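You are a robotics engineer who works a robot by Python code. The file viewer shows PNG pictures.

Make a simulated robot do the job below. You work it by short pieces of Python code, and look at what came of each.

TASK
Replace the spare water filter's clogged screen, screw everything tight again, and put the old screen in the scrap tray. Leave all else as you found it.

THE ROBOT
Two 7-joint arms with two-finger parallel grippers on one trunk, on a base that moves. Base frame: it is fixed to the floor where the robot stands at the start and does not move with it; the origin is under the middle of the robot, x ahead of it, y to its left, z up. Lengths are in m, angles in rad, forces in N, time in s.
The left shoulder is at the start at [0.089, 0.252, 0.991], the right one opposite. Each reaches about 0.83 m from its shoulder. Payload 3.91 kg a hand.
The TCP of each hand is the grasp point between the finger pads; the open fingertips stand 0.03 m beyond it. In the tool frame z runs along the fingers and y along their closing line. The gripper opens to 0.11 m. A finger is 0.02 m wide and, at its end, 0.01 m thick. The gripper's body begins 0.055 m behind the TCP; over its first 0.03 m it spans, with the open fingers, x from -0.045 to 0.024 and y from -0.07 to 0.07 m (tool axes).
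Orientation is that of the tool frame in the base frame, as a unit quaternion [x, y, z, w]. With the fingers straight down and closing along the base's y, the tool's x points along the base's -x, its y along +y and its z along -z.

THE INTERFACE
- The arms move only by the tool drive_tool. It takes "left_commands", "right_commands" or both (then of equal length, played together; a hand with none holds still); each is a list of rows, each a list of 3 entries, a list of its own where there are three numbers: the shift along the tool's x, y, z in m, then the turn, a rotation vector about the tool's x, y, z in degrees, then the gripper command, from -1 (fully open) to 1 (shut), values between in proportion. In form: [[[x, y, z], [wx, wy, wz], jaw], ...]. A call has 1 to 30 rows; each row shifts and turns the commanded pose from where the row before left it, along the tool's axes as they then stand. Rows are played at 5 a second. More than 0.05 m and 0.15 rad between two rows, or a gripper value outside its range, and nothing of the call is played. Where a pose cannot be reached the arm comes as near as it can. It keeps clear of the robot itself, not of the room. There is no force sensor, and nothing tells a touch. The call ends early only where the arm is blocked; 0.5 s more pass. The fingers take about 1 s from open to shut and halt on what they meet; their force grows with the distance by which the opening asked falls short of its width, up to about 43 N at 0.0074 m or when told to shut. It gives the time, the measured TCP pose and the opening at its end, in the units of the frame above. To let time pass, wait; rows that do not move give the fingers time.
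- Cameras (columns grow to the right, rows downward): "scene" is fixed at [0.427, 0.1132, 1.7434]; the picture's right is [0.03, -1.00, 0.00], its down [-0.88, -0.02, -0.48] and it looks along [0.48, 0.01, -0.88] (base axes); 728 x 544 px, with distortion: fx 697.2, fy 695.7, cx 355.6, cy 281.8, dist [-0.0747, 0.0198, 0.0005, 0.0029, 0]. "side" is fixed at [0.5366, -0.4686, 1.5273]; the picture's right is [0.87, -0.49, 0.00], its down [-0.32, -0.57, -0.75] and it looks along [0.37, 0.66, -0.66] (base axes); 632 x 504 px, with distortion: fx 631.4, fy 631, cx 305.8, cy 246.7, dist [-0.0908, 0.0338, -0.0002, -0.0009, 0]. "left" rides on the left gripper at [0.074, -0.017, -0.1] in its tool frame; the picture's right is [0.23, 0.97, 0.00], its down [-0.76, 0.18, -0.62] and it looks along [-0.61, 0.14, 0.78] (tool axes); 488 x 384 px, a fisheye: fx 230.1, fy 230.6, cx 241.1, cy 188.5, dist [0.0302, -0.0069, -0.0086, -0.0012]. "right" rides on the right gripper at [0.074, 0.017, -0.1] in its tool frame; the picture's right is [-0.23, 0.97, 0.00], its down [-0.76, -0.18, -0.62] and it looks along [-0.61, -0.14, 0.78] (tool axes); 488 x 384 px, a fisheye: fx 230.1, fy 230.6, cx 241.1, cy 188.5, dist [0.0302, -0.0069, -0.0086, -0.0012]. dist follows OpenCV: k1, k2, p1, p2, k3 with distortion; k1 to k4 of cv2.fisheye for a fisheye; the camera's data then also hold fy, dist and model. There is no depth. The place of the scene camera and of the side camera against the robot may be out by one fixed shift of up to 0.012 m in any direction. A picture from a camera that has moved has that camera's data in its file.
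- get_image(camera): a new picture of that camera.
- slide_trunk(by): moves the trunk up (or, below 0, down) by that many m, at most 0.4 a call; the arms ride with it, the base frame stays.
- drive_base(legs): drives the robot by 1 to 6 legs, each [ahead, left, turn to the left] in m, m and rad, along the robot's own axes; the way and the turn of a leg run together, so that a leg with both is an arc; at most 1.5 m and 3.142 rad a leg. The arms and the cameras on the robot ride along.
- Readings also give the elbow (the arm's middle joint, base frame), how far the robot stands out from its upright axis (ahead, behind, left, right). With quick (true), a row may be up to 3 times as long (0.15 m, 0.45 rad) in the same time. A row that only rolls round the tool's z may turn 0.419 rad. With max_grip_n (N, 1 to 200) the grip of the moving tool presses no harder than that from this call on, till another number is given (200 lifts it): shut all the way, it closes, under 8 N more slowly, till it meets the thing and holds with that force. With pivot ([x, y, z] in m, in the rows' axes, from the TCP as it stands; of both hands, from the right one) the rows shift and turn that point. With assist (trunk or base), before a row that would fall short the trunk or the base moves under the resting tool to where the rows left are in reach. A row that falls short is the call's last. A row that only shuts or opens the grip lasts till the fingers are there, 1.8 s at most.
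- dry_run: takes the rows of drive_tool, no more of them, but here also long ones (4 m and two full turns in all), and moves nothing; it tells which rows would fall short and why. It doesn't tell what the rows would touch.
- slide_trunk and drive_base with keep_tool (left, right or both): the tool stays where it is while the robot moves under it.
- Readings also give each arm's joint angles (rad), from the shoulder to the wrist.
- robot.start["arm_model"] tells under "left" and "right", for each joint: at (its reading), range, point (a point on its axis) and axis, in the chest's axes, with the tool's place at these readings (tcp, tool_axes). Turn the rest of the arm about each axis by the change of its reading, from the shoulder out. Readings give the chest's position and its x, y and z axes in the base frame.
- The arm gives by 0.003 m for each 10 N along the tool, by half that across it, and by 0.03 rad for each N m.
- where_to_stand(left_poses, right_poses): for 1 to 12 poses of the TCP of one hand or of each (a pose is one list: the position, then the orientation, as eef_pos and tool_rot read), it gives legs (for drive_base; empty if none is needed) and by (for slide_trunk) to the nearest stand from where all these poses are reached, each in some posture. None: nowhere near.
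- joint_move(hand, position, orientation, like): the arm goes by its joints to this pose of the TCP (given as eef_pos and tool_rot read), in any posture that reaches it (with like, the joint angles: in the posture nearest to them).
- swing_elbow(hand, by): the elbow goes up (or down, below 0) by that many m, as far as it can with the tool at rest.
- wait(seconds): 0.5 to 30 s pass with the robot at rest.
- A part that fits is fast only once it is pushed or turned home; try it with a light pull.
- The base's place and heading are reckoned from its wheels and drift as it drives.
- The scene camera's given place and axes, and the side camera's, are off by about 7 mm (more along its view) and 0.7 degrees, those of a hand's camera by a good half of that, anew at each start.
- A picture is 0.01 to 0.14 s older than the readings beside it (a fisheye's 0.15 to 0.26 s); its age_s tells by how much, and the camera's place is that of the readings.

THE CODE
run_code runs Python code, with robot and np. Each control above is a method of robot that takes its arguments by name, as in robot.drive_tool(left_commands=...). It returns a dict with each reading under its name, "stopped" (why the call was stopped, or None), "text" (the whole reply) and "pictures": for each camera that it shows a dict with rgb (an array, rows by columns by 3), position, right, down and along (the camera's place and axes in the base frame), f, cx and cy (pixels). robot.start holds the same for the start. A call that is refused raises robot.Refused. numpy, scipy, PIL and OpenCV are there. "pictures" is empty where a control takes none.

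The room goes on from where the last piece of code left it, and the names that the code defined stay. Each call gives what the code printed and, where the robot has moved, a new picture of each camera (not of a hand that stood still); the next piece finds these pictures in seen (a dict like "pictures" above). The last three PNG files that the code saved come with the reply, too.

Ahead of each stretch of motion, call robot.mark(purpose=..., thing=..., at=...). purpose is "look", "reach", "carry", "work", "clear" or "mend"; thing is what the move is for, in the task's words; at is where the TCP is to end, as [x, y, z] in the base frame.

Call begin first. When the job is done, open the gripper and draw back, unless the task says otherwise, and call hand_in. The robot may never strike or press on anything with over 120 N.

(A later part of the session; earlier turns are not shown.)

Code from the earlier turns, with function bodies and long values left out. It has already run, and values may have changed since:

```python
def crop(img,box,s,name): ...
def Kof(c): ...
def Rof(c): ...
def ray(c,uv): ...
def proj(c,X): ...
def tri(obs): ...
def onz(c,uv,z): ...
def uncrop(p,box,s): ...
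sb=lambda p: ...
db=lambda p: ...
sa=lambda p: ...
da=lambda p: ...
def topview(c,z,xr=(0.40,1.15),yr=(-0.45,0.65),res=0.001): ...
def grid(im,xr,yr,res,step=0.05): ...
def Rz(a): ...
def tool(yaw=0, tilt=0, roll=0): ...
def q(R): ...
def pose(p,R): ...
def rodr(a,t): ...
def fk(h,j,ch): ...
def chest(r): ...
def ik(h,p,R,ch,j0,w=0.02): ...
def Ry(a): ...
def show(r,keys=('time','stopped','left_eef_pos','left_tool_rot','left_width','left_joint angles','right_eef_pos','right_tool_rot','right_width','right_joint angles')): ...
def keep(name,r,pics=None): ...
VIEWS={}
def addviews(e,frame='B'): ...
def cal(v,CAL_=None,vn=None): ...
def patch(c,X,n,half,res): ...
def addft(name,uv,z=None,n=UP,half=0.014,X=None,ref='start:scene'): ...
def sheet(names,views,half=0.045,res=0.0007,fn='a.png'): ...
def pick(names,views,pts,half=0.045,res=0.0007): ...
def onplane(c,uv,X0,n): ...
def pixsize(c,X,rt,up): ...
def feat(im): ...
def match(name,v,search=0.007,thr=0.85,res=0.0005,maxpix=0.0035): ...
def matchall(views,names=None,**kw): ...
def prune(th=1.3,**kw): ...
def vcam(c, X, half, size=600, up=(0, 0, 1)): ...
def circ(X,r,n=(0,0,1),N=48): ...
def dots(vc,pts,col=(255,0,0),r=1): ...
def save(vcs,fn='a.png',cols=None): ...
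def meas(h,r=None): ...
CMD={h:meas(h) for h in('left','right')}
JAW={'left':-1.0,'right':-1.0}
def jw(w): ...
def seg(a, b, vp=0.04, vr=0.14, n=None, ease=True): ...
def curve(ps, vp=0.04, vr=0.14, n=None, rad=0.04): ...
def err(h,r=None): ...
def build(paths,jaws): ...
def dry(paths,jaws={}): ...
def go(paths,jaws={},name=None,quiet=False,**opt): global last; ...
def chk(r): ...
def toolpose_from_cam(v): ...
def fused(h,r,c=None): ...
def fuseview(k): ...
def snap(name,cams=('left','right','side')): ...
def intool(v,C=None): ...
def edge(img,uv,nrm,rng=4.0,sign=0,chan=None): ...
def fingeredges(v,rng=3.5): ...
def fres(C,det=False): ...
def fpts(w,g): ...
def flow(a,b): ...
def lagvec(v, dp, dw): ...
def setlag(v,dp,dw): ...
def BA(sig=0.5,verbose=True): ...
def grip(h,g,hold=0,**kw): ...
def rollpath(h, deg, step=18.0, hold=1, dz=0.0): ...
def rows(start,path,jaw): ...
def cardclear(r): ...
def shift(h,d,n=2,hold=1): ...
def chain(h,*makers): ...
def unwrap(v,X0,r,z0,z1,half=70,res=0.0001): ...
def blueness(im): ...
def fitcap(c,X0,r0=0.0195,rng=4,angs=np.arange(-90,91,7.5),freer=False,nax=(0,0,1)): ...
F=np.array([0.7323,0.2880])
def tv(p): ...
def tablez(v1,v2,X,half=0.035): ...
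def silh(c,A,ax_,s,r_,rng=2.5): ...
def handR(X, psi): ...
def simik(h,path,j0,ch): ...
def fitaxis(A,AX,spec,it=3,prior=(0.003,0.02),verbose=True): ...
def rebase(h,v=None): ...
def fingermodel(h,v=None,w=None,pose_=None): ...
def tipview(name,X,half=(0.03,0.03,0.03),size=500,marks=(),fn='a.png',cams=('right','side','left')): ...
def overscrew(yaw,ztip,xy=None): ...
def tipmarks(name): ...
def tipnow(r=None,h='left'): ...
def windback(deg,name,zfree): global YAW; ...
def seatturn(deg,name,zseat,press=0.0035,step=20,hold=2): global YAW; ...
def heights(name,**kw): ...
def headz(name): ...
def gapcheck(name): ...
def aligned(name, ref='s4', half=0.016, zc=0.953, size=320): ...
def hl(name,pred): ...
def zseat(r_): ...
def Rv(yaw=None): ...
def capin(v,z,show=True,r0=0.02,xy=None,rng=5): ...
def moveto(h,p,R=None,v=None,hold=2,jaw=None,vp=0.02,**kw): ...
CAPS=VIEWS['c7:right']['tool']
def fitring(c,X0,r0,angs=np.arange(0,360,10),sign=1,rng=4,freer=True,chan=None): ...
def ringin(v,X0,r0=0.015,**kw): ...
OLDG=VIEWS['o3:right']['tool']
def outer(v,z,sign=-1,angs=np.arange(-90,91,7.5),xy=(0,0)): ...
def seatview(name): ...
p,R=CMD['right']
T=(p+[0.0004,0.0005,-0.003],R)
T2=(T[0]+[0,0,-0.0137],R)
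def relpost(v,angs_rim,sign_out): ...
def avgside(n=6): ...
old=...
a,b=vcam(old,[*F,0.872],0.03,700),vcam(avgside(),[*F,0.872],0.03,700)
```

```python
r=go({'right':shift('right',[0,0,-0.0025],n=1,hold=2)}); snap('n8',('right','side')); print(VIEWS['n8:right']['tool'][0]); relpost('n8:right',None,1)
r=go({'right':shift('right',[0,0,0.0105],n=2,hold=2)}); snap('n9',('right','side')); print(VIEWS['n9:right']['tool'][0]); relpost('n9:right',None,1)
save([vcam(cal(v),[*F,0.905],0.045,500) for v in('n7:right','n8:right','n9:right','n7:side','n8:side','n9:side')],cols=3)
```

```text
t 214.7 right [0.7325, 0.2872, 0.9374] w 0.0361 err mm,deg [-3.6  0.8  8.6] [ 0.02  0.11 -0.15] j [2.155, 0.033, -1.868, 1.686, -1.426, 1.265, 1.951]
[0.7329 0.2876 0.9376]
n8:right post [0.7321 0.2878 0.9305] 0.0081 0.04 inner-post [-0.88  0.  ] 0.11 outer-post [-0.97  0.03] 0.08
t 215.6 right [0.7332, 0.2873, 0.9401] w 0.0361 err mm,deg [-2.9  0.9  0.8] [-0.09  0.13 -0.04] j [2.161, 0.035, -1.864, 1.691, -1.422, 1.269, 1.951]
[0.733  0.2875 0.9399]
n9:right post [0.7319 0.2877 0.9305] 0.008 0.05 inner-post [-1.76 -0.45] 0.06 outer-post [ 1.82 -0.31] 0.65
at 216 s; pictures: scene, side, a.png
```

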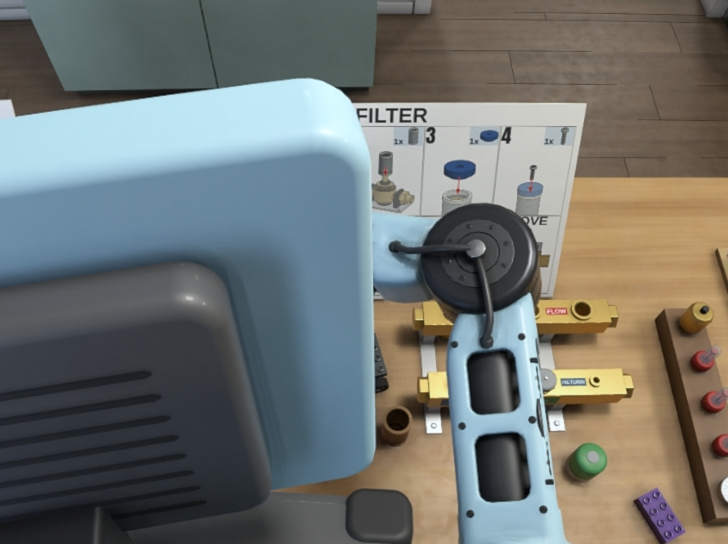

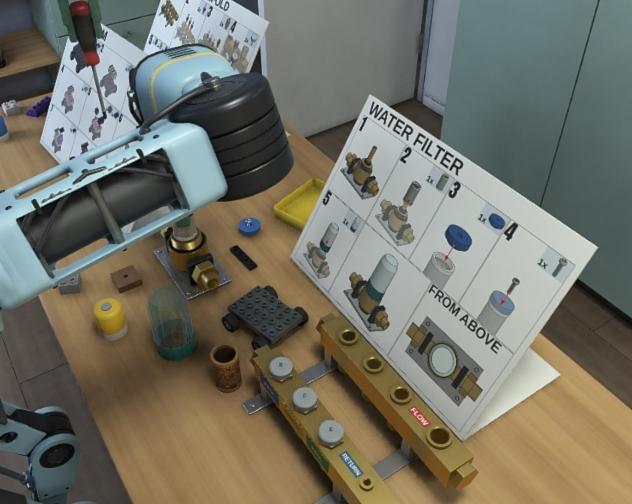

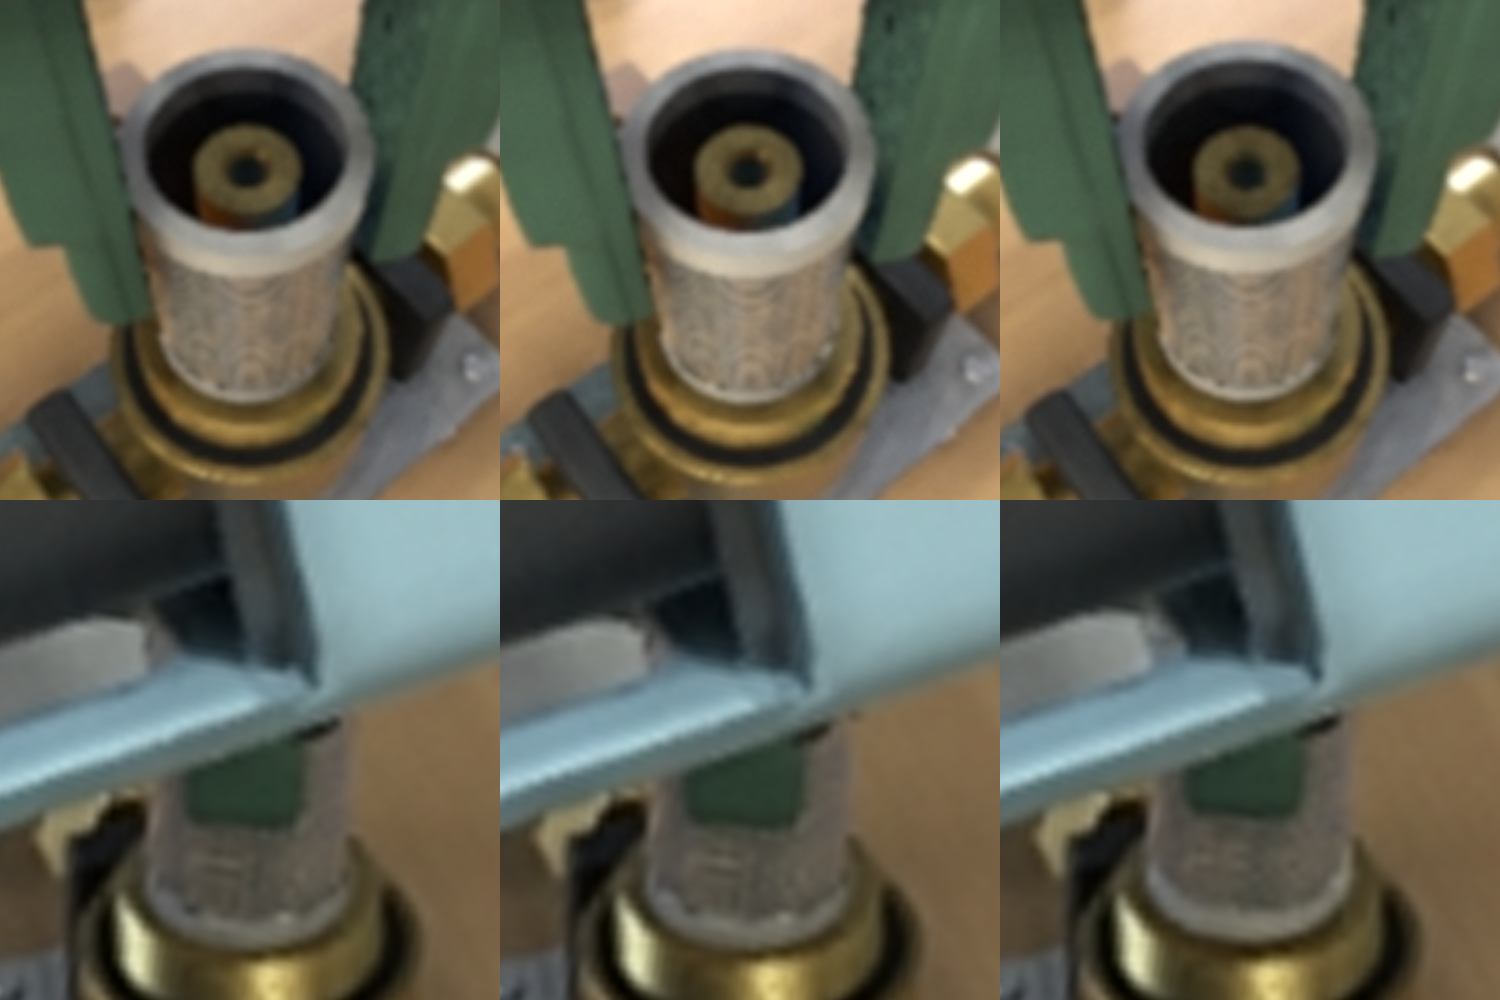

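```python
r=go({'right':shift('right',[0,0,-0.0045],n=2,hold=1)}); print(fused('right',r)[0])
robot.mark(purpose='clear',thing='new screen',at=[*F.tolist(),0.99])
r=grip('right',jw(0.056)); snap('n10',('right',)); relpost('n10:right',None,1); rebase('right','n10:right')
CP=CAPS[0].copy(); p,R=CMD['right']
pR=curve([CMD['right'],(np.array([p[0],p[1],1.0]),Rv()),(np.array([0.83,0.316,0.985]),Rv()),(np.array([*CP[:2],0.93]),Rv()),(np.array([*CP[:2],0.868]),Rv())],vp=0.033,rad=0.02); pR+=[pR[-1]]*3
print(np.array([x[0] for x in pR])[:5])
robot.mark(purpose='reach',thing='blue cap',at=CP.tolist())
r=go({'right':pR}); snap('k1',('right','side'))
X=capin('k1:right',0.8152,xy=CP[:2]); capin('c8:right',0.8152,xy=CP[:2]); capin('c7:right',0.8152,xy=CP[:2])
save([vcam(cal('k1:right'),[*CP[:2],0.815],0.035,600),vcam(cal('k1:side'),[*F,0.905],0.045,600)])
```

```text
t 216.3 right [0.7343, 0.2876, 0.9367] w 0.0361 err mm,deg [-1.8  1.2  1.9] [-0.09  0.13 -0.15] j [2.155, 0.033, -1.868, 1.686, -1.426, 1.267, 1.951]
[0.7336 0.2874 0.9366]
t 216.9 right [0.7344, 0.2871, 0.9365] w 0.0563 err mm,deg [-1.7  0.7  1.7] [-0.09  0.13 -0.15] j [2.154, 0.031, -1.869, 1.686, -1.429, 1.265, 1.953]
n10:right post [0.7324 0.2877 0.9305] 0.0082 0.06 inner-post [-0.74 -0.3 ] 0.08 outer-post [-1.12 -0.47] 0.12
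[[0.7337 0.2876 0.9579]
 [0.734  0.2876 0.9835]
 [0.7541 0.2936 0.9968]
 [0.7832 0.3022 0.9923]
 [0.8132 0.311  0.9875]]
t 219.6 right [0.8551, 0.3244, 0.8668] w 0.0563 err mm,deg [-3.18  0.45 -1.2 ] [-0.09  0.13 -0.04] j [1.929, -0.201, -1.895, 0.944, -1.429, 1.286, 1.48]
k1:right cap [0.8579 0.3247 0.8152] r 0.02038 fit 0.12 in tool [ 2.6 -1.2 51.7]
c8:right cap [0.8594 0.3256 0.8152] r 0.02079 fit 0.11 in tool [ 0.4 -0.6 16.6]
c7:right cap [0.8574 0.3243 0.8152] r 0.01976 fit 0.2 in tool [-1.  -0.1 20.3]
at 220 s; pictures: scene, right, side, a.png
```

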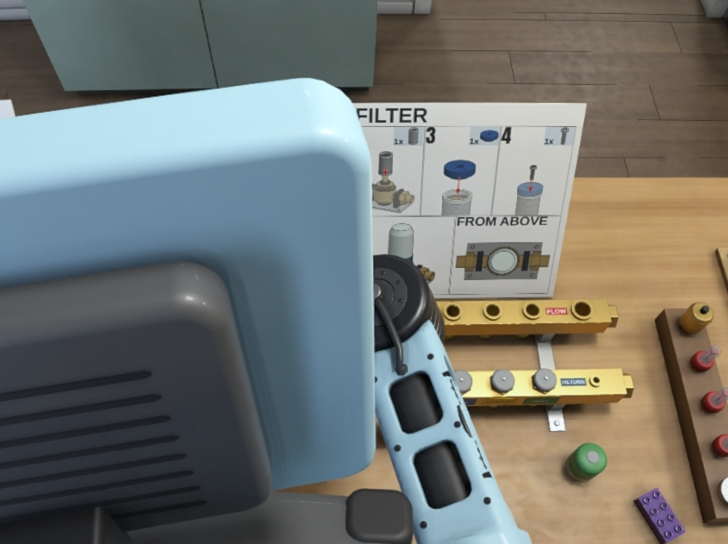

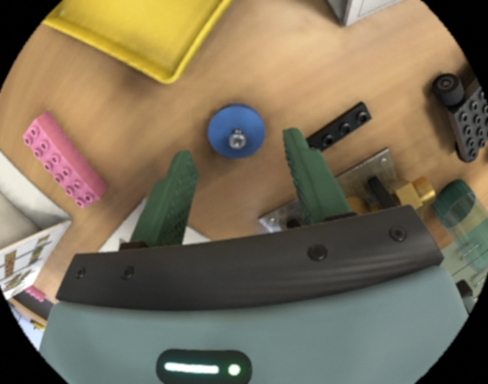

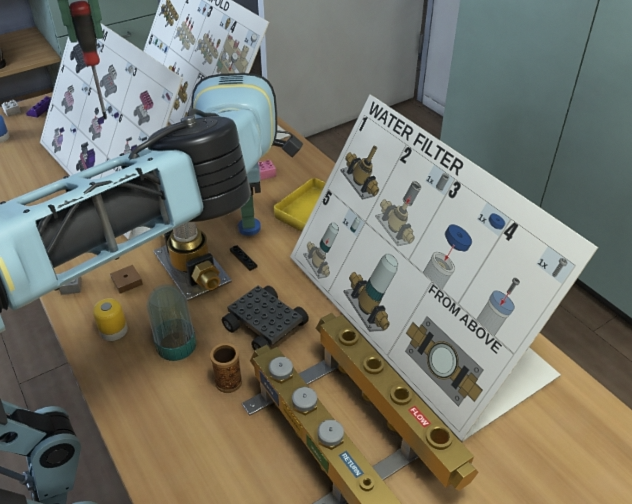

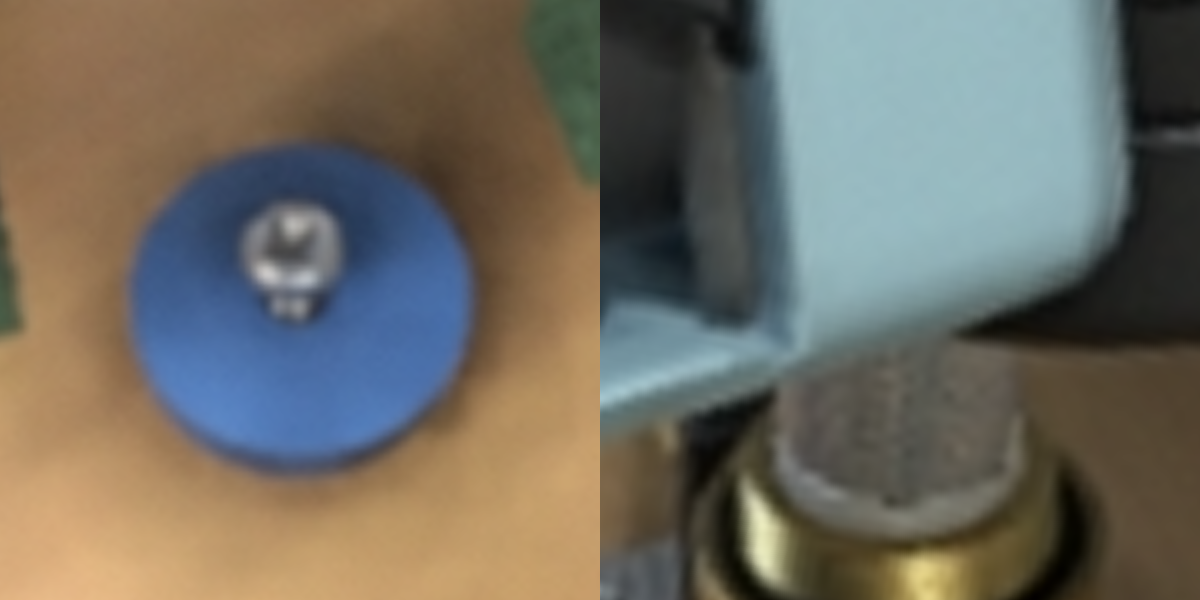

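```python
def halfrebase(h,v,k=0.6): CMD[h]=(CMD[h][0]+k*(VIEWS[v]['tool'][0]-CMD[h][0]),CMD[h][1])
halfrebase('right','k1:right'); T=(np.array([0.8583,0.3244,0.8358]),Rv()); pR=seg(CMD['right'],T,vp=0.011)+[T]*2
r=go({'right':pR},{'right':jw(0.052)}); snap('k2',('right',)); p,R=VIEWS['k2:right']['tool']; print(p)
X=capin('k2:right',0.8152,xy=CP[:2]); print(capin('c3:right',0.9445))
vs_=[vcam(intool(v),[0,0,0.02],0.03,600,up=(0,0,-1)) for v in('c7:right','k2:right')]
for v in vs_: dots(v,circ([0,0,0.0203],0.02),(255,255,0))
save(vs_)
```

```text
t 221.0 right [0.8599, 0.3251, 0.8365] w 0.0523 err mm,deg [1.6 0.7 0.7] [-0.09  0.13 -0.04] j [1.866, -0.23, -1.918, 0.864, -1.45, 1.253, 1.44]
[0.8592 0.3252 0.8366]
k2:right cap [0.8589 0.3247 0.8152] r 0.02062 fit 0.09 in tool [-0.1  0.5 21.4]
c3:right cap [0.7324 0.2884 0.9445] r 0.01993 fit 0.14 in tool [ 0.1  0.1 20.3]
[0.7324 0.2884 0.9445]
at 221 s; pictures: scene, right, side, a.png
```

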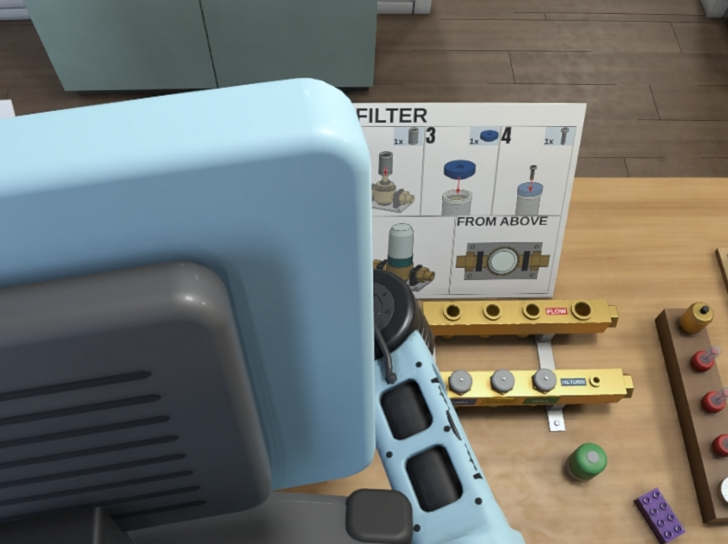

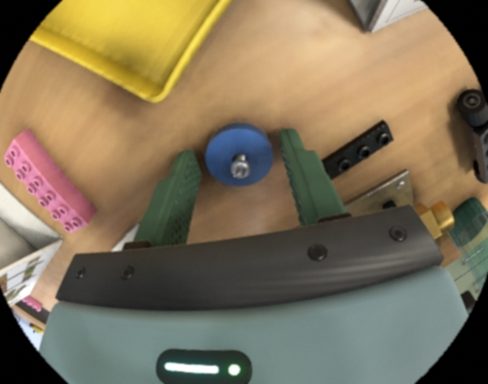

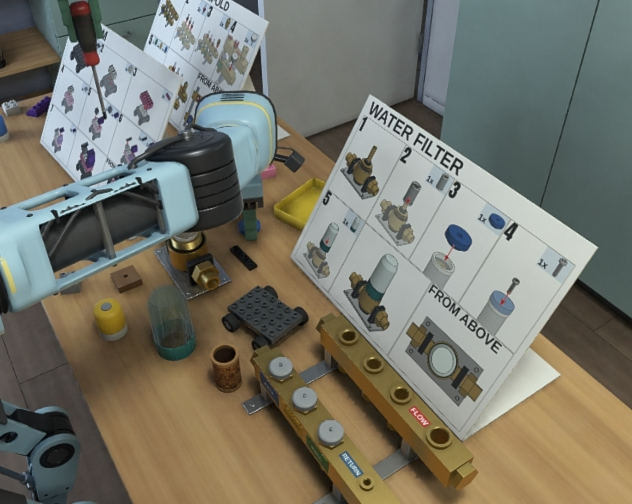

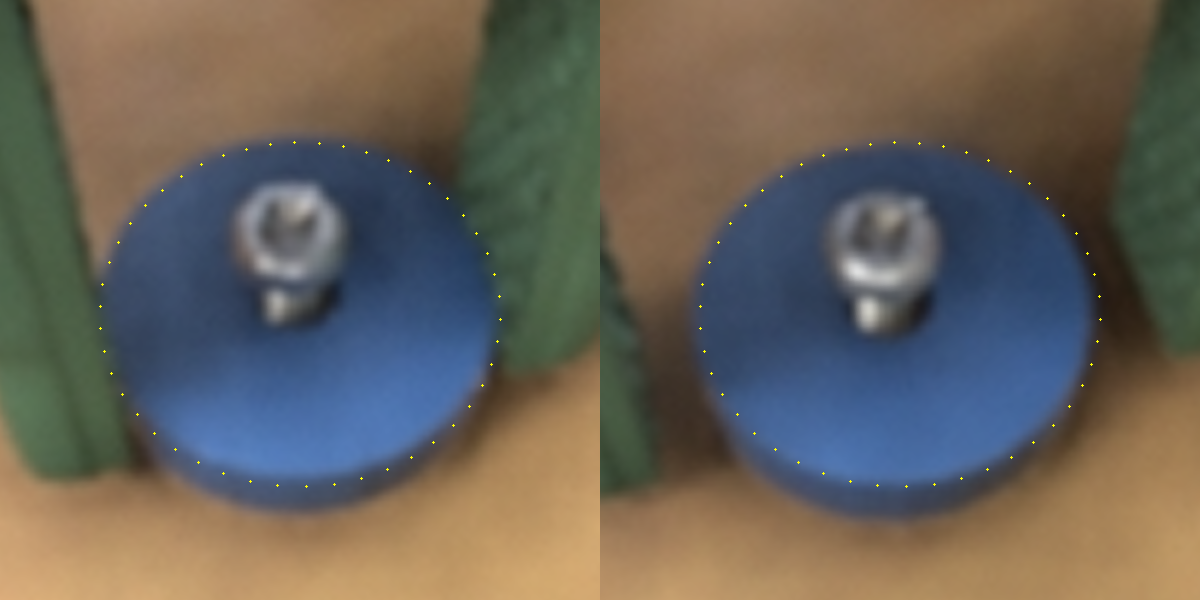

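```python
p,R=CMD['right']; T=(p+R@[0,0.0005,0.0008],R)
r=go({'right':[T,T]},{'right':[JAW['right'],1.0]}); snap('k3',('right',)); print(VIEWS['k3:right']['tool'][0]); capin('k3:right',0.8152,xy=CP[:2])
halfrebase('right','k3:right',0.5); p,R=CMD['right']
pR=curve([CMD['right'],(np.array([p[0],p[1],0.93]),Rv()),(np.array([0.825,0.315,0.995]),Rv()),(np.array([*F,1.005]),Rv()),(np.array([*F,0.982]),Rv())],vp=0.03,rad=0.02); pR+=[pR[-1]]*3
robot.mark(purpose='carry',thing='blue cap',at=[*F.tolist(),0.965])
r=go({'right':pR}); snap('k4',('right','side')); p,R=VIEWS['k4:right']['tool']; print(p,r['right_elbow'])
X=capin('k4:right',p[2]-0.0205)
def capviews(name):
    p,R=VIEWS[name+':right']['tool']
    a=vcam(cal(name+':right'),[*F,0.935],0.04,700); b=vcam(cal(name+':side'),[*F,0.94],0.04,700)
    for v in(a,b): dots(v,circ([*F,0.9355],0.0187),(255,0,0)); dots(v,circ(p+R@[0,0,0.0205],0.02),(255,255,0)); dots(v,circ([*F,0.8735],0.0187),(0,255,0))
    save([a,b])
capviews('k4')
```

```text
t 222.3 right [0.8584, 0.3238, 0.8364] w 0.0382 err mm,deg [ 0.27 -0.13  1.4 ] [-0.09  0.13 -0.04] j [1.864, -0.227, -1.92, 0.867, -1.452, 1.251, 1.44]
[0.8584 0.3237 0.8358]
k3:right cap [0.8561 0.3247 0.8152] r 0.01992 fit 0.14 in tool [-2.5 -0.1 20.6]
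t 225.2 right [0.7327, 0.2907, 0.9817] w 0.0379 err mm,deg [ 0.4  2.7 -0.3] [-0.09  0.13 -0.04] j [2.217, 0.045, -1.803, 1.691, -1.36, 1.33, 1.939]
[0.7327 0.2902 0.9816] [0.7079, -0.0112, 1.2397]
k4:right cap [0.7315 0.2905 0.9611] r 0.01986 fit 0.12 in tool [-1.3  0.1 20.5]
at 225 s; pictures: scene, right, side, a.png
```

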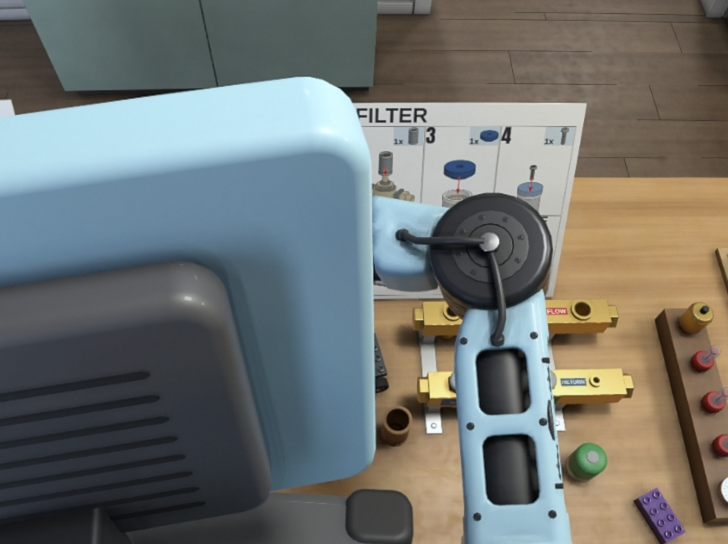

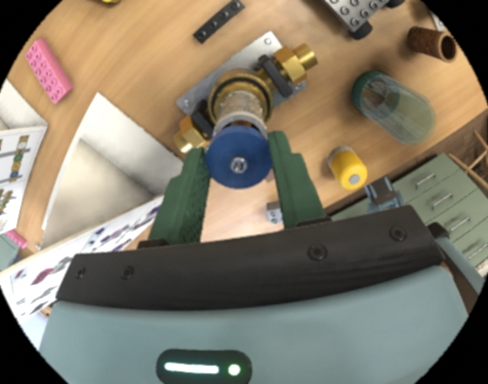

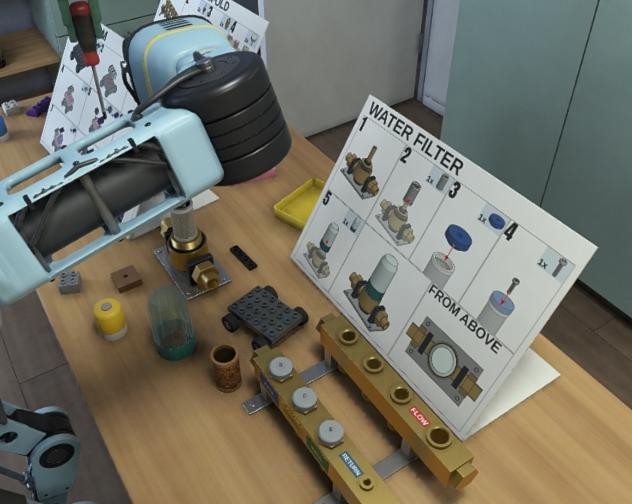

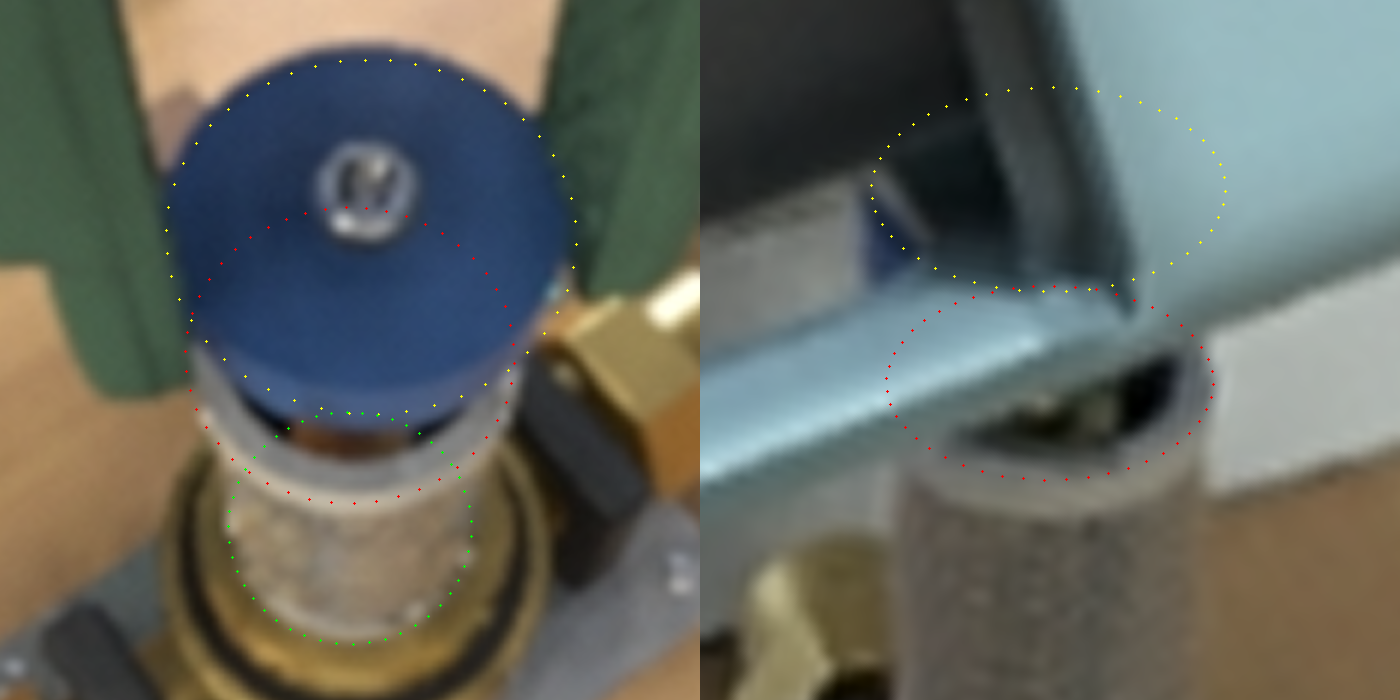

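```python
vs_=[vcam(intool(v),[0,0,0.02],0.028,500,up=(0,0,-1)) for v in('c3:right','c4:right','k4:right','c7:right','k2:right','k3:right')]
for v in vs_:
    v['rgb']=np.clip(v['rgb'].astype(float)*1.3,0,255).astype(np.uint8); dots(v,circ([0,0,0.0203],0.02),(255,255,0)); dots(v,circ([0,0,0.0293],0.02)[:],(255,0,0))
save(vs_,cols=3)
```

```text
at 225 s; pictures: a.png
```

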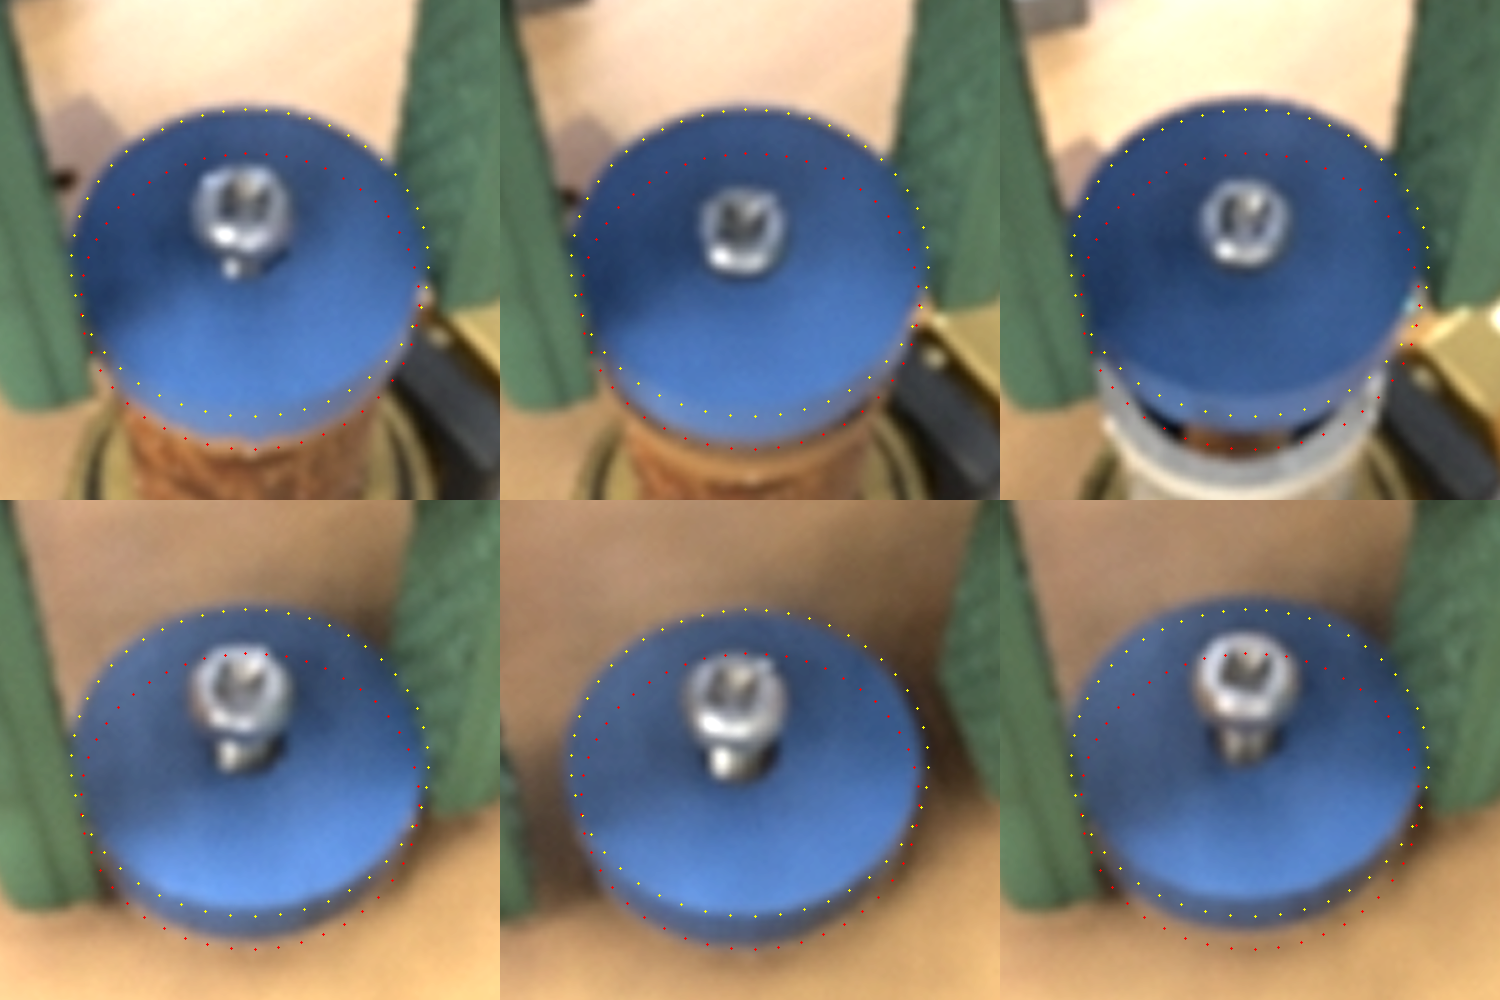

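```python
p,R=CMD['right']; a=(p+[0.0004,-0.0024,-0.003],R); b=(a[0]+[0,0,-0.004],R)
r=go({'right':[a,b,b,b]}); snap('k5',('right','side')); p,R=VIEWS['k5:right']['tool']; print(p)
def capviews(name):
    p,R=VIEWS[name+':right']['tool']
    a=vcam(cal(name+':right'),[*F,0.935],0.04,700); b=vcam(cal(name+':side'),[*F,0.94],0.04,700)
    for v in(a,b): dots(v,circ([*F,0.9355],0.0187),(255,0,0)); dots(v,circ(p+R@[-0.0013,0,0.0205],0.02),(255,255,0)); dots(v,circ([*F,0.8735],0.0187),(0,255,0))
    print('cap centre',p+R@[-0.0013,0,0.0205]); save([a,b])
capviews('k5')
```

```text
t 226.1 right [0.7339, 0.2863, 0.9736] w 0.0379 err mm,deg [ 1.2  0.7 -1.4] [-0.09  0.13 -0.15] j [2.206, 0.051, -1.813, 1.698, -1.372, 1.319, 1.939]
[0.7334 0.2865 0.9739]
cap centre [0.7322 0.2869 0.9534]
at 226 s; pictures: scene, right, side, a.png
```

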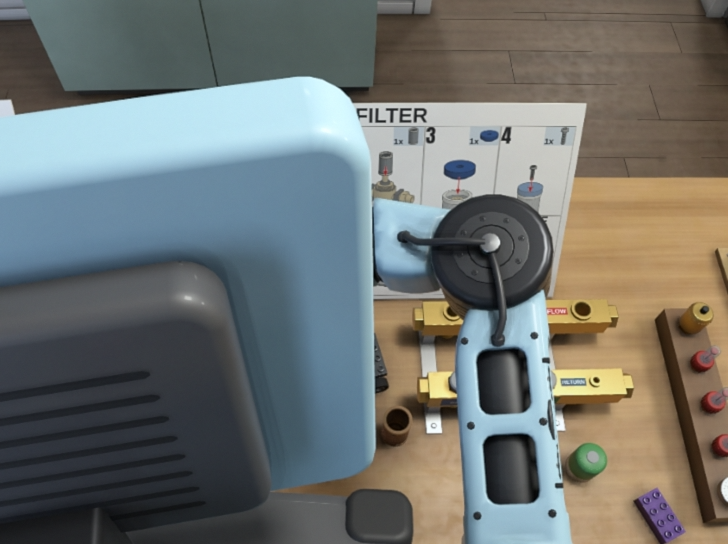

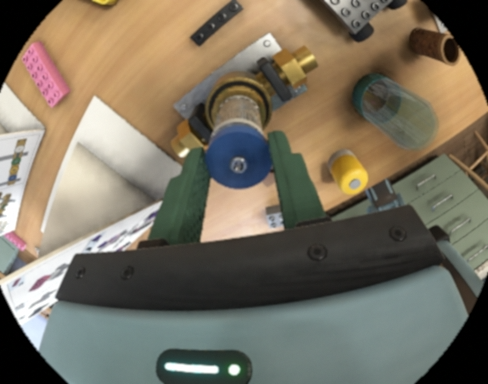

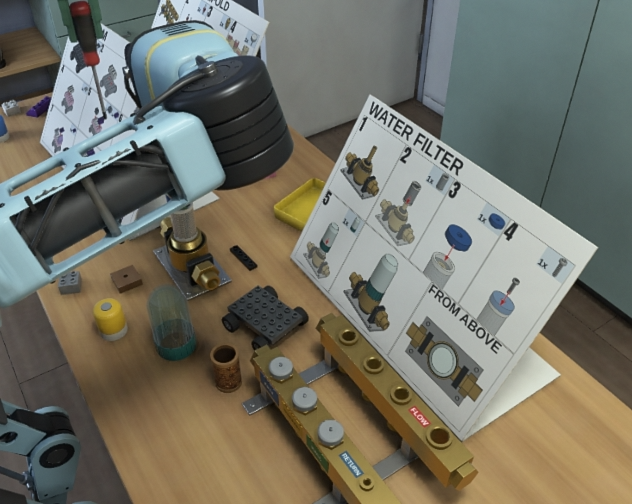

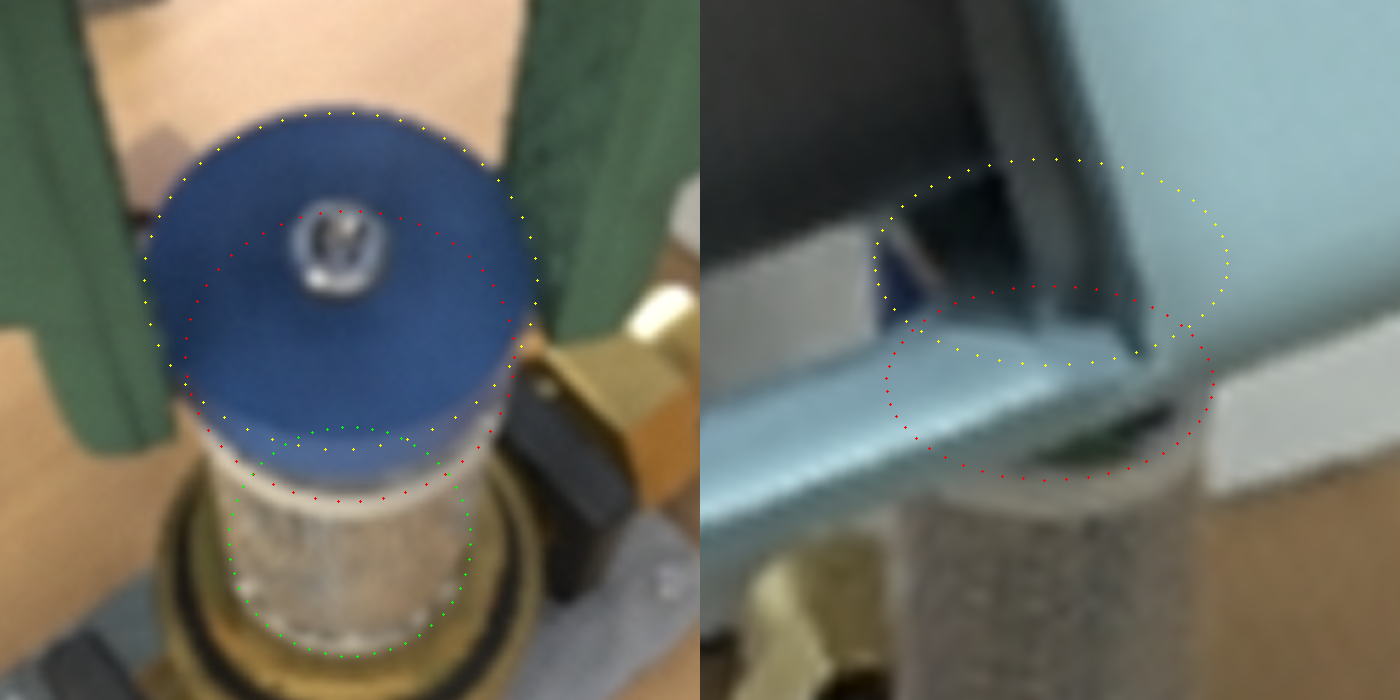

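```python
import inspect
snap('v0'); capviews('v0')
print([k for k in VIEWS][-20:])
```

```text
cap centre [0.7322 0.2869 0.9534]
['n6:right', 'n6:side', 'n7:right', 'n7:side', 'n8:right', 'n8:side', 'n9:right', 'n9:side', 'n10:right', 'k1:right', 'k1:side', 'k2:right', 'k3:right', 'k4:right', 'k4:side', 'k5:right', 'k5:side', 'v0:left', 'v0:right', 'v0:side']
at 226 s; pictures: a.png
```

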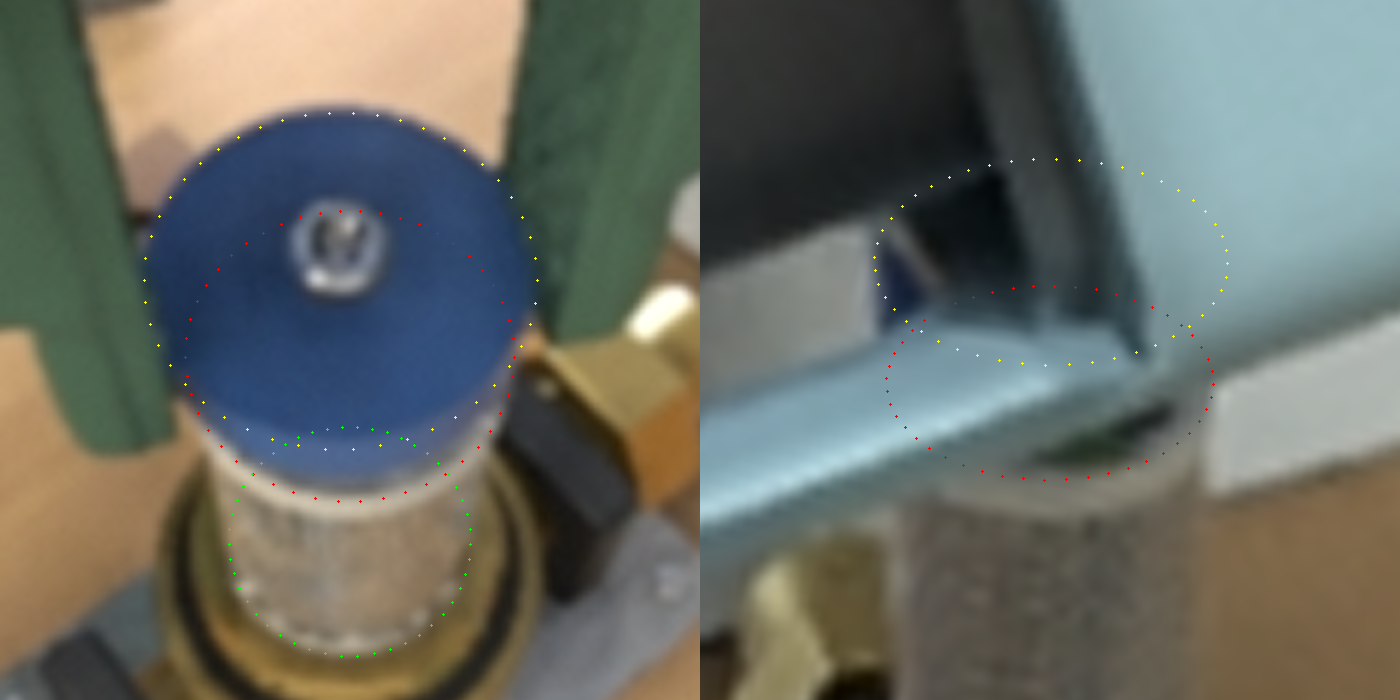

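```python
robot.mark(purpose='carry',thing='screen cap with its screw',at=[0.7333,0.2878,0.963])
path=chain('right',lambda:shift('right',[0.0,0.0011,-0.002],n=2,hold=0),lambda:shift('right',[0,0,-0.0055],n=3,hold=3))
r=go({'right':path})
snap('v1'); capviews('v1'); print(VIEWS['v1:right']['tool'][0], VIEWS['c2:right']['tool'][0],VIEWS['c3:right']['tool'][0])
a=[vcam(cal(n+':right'),VIEWS[n+':right']['tool'][0]+[0,0,-0.028],0.04,500) for n in ('c3','v0','v1')]; save(a,'b.png')
```

```text
t 227.8 right [0.7325, 0.2878, 0.9661] w 0.0379 err mm,deg [-0.2  1.1 -1.4] [-0.09  0.13 -0.04] j [2.194, 0.047, -1.824, 1.696, -1.384, 1.309, 1.943]
cap centre [0.7312 0.288  0.9459]
[0.7325 0.2876 0.9664] [0.7324 0.2883 0.9626] [0.7323 0.2886 0.9648]
at 228 s; pictures: scene, right, side, a.png, b.png
```

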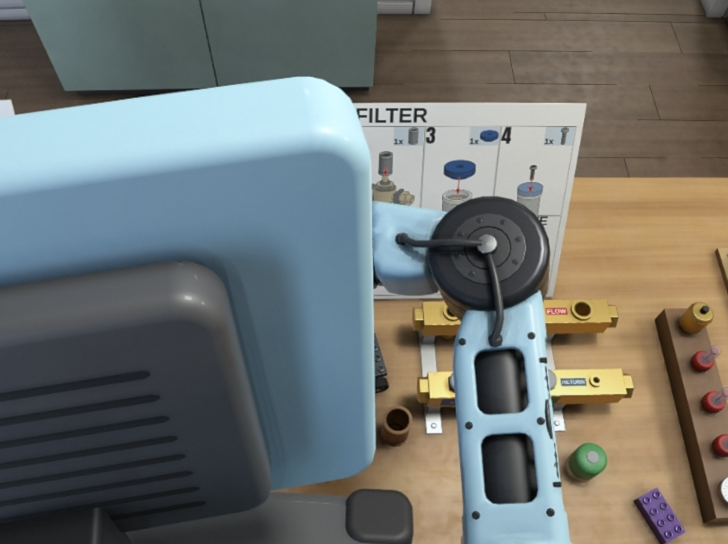

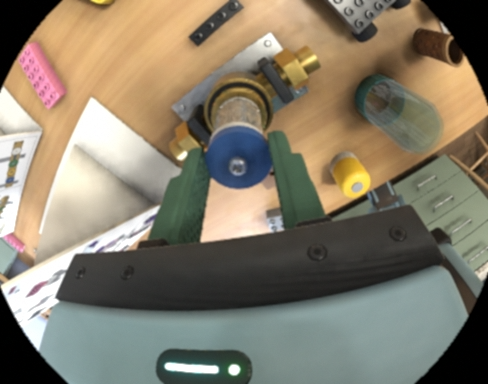

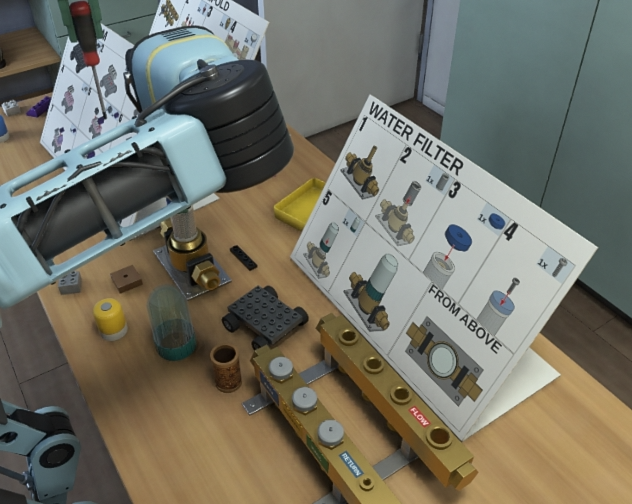

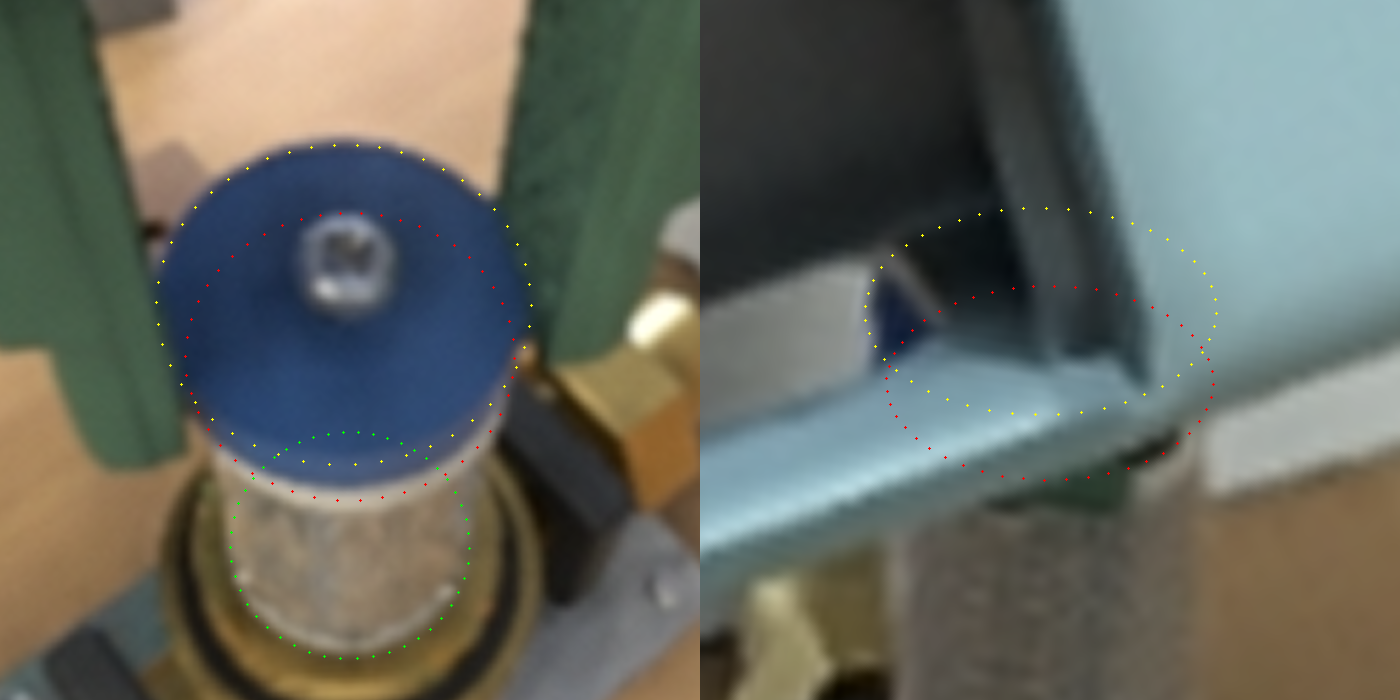

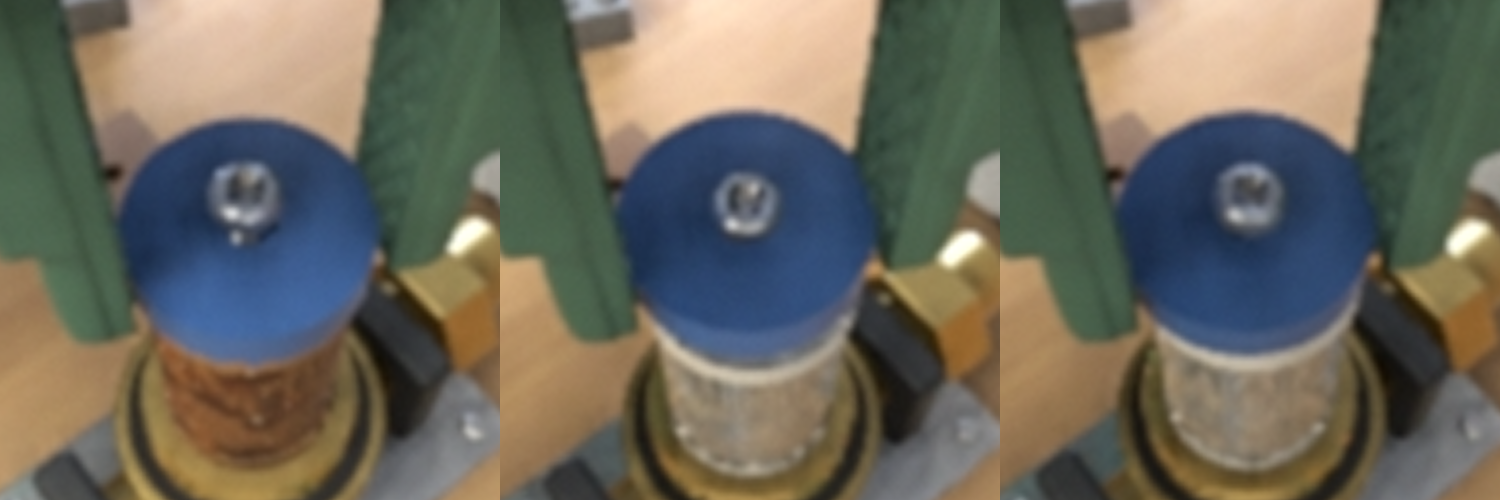

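```python
robot.mark(purpose='work',thing='screen cap with its screw',at=[0.733,0.2878,0.963])
r=go({'right':shift('right',[0.0004,0,-0.005],n=3,hold=3)})
snap('v2'); print(VIEWS['v2:right']['tool'][0])
a=[vcam(cal(n+':right'),VIEWS[n+':right']['tool'][0]+[0,0,-0.028],0.032,600) for n in ('c2','c3','v1','v2')]; save(a,'b.png',cols=2)
```

```text
t 229.1 right [0.7325, 0.2862, 0.9633] w 0.0379 err mm,deg [-0.6 -0.5  0.8] [ 0.02  0.11 -0.04] j [2.189, 0.049, -1.826, 1.695, -1.388, 1.307, 1.939]
[0.7327 0.2864 0.9636]
at 229 s; pictures: scene, side, b.png
```

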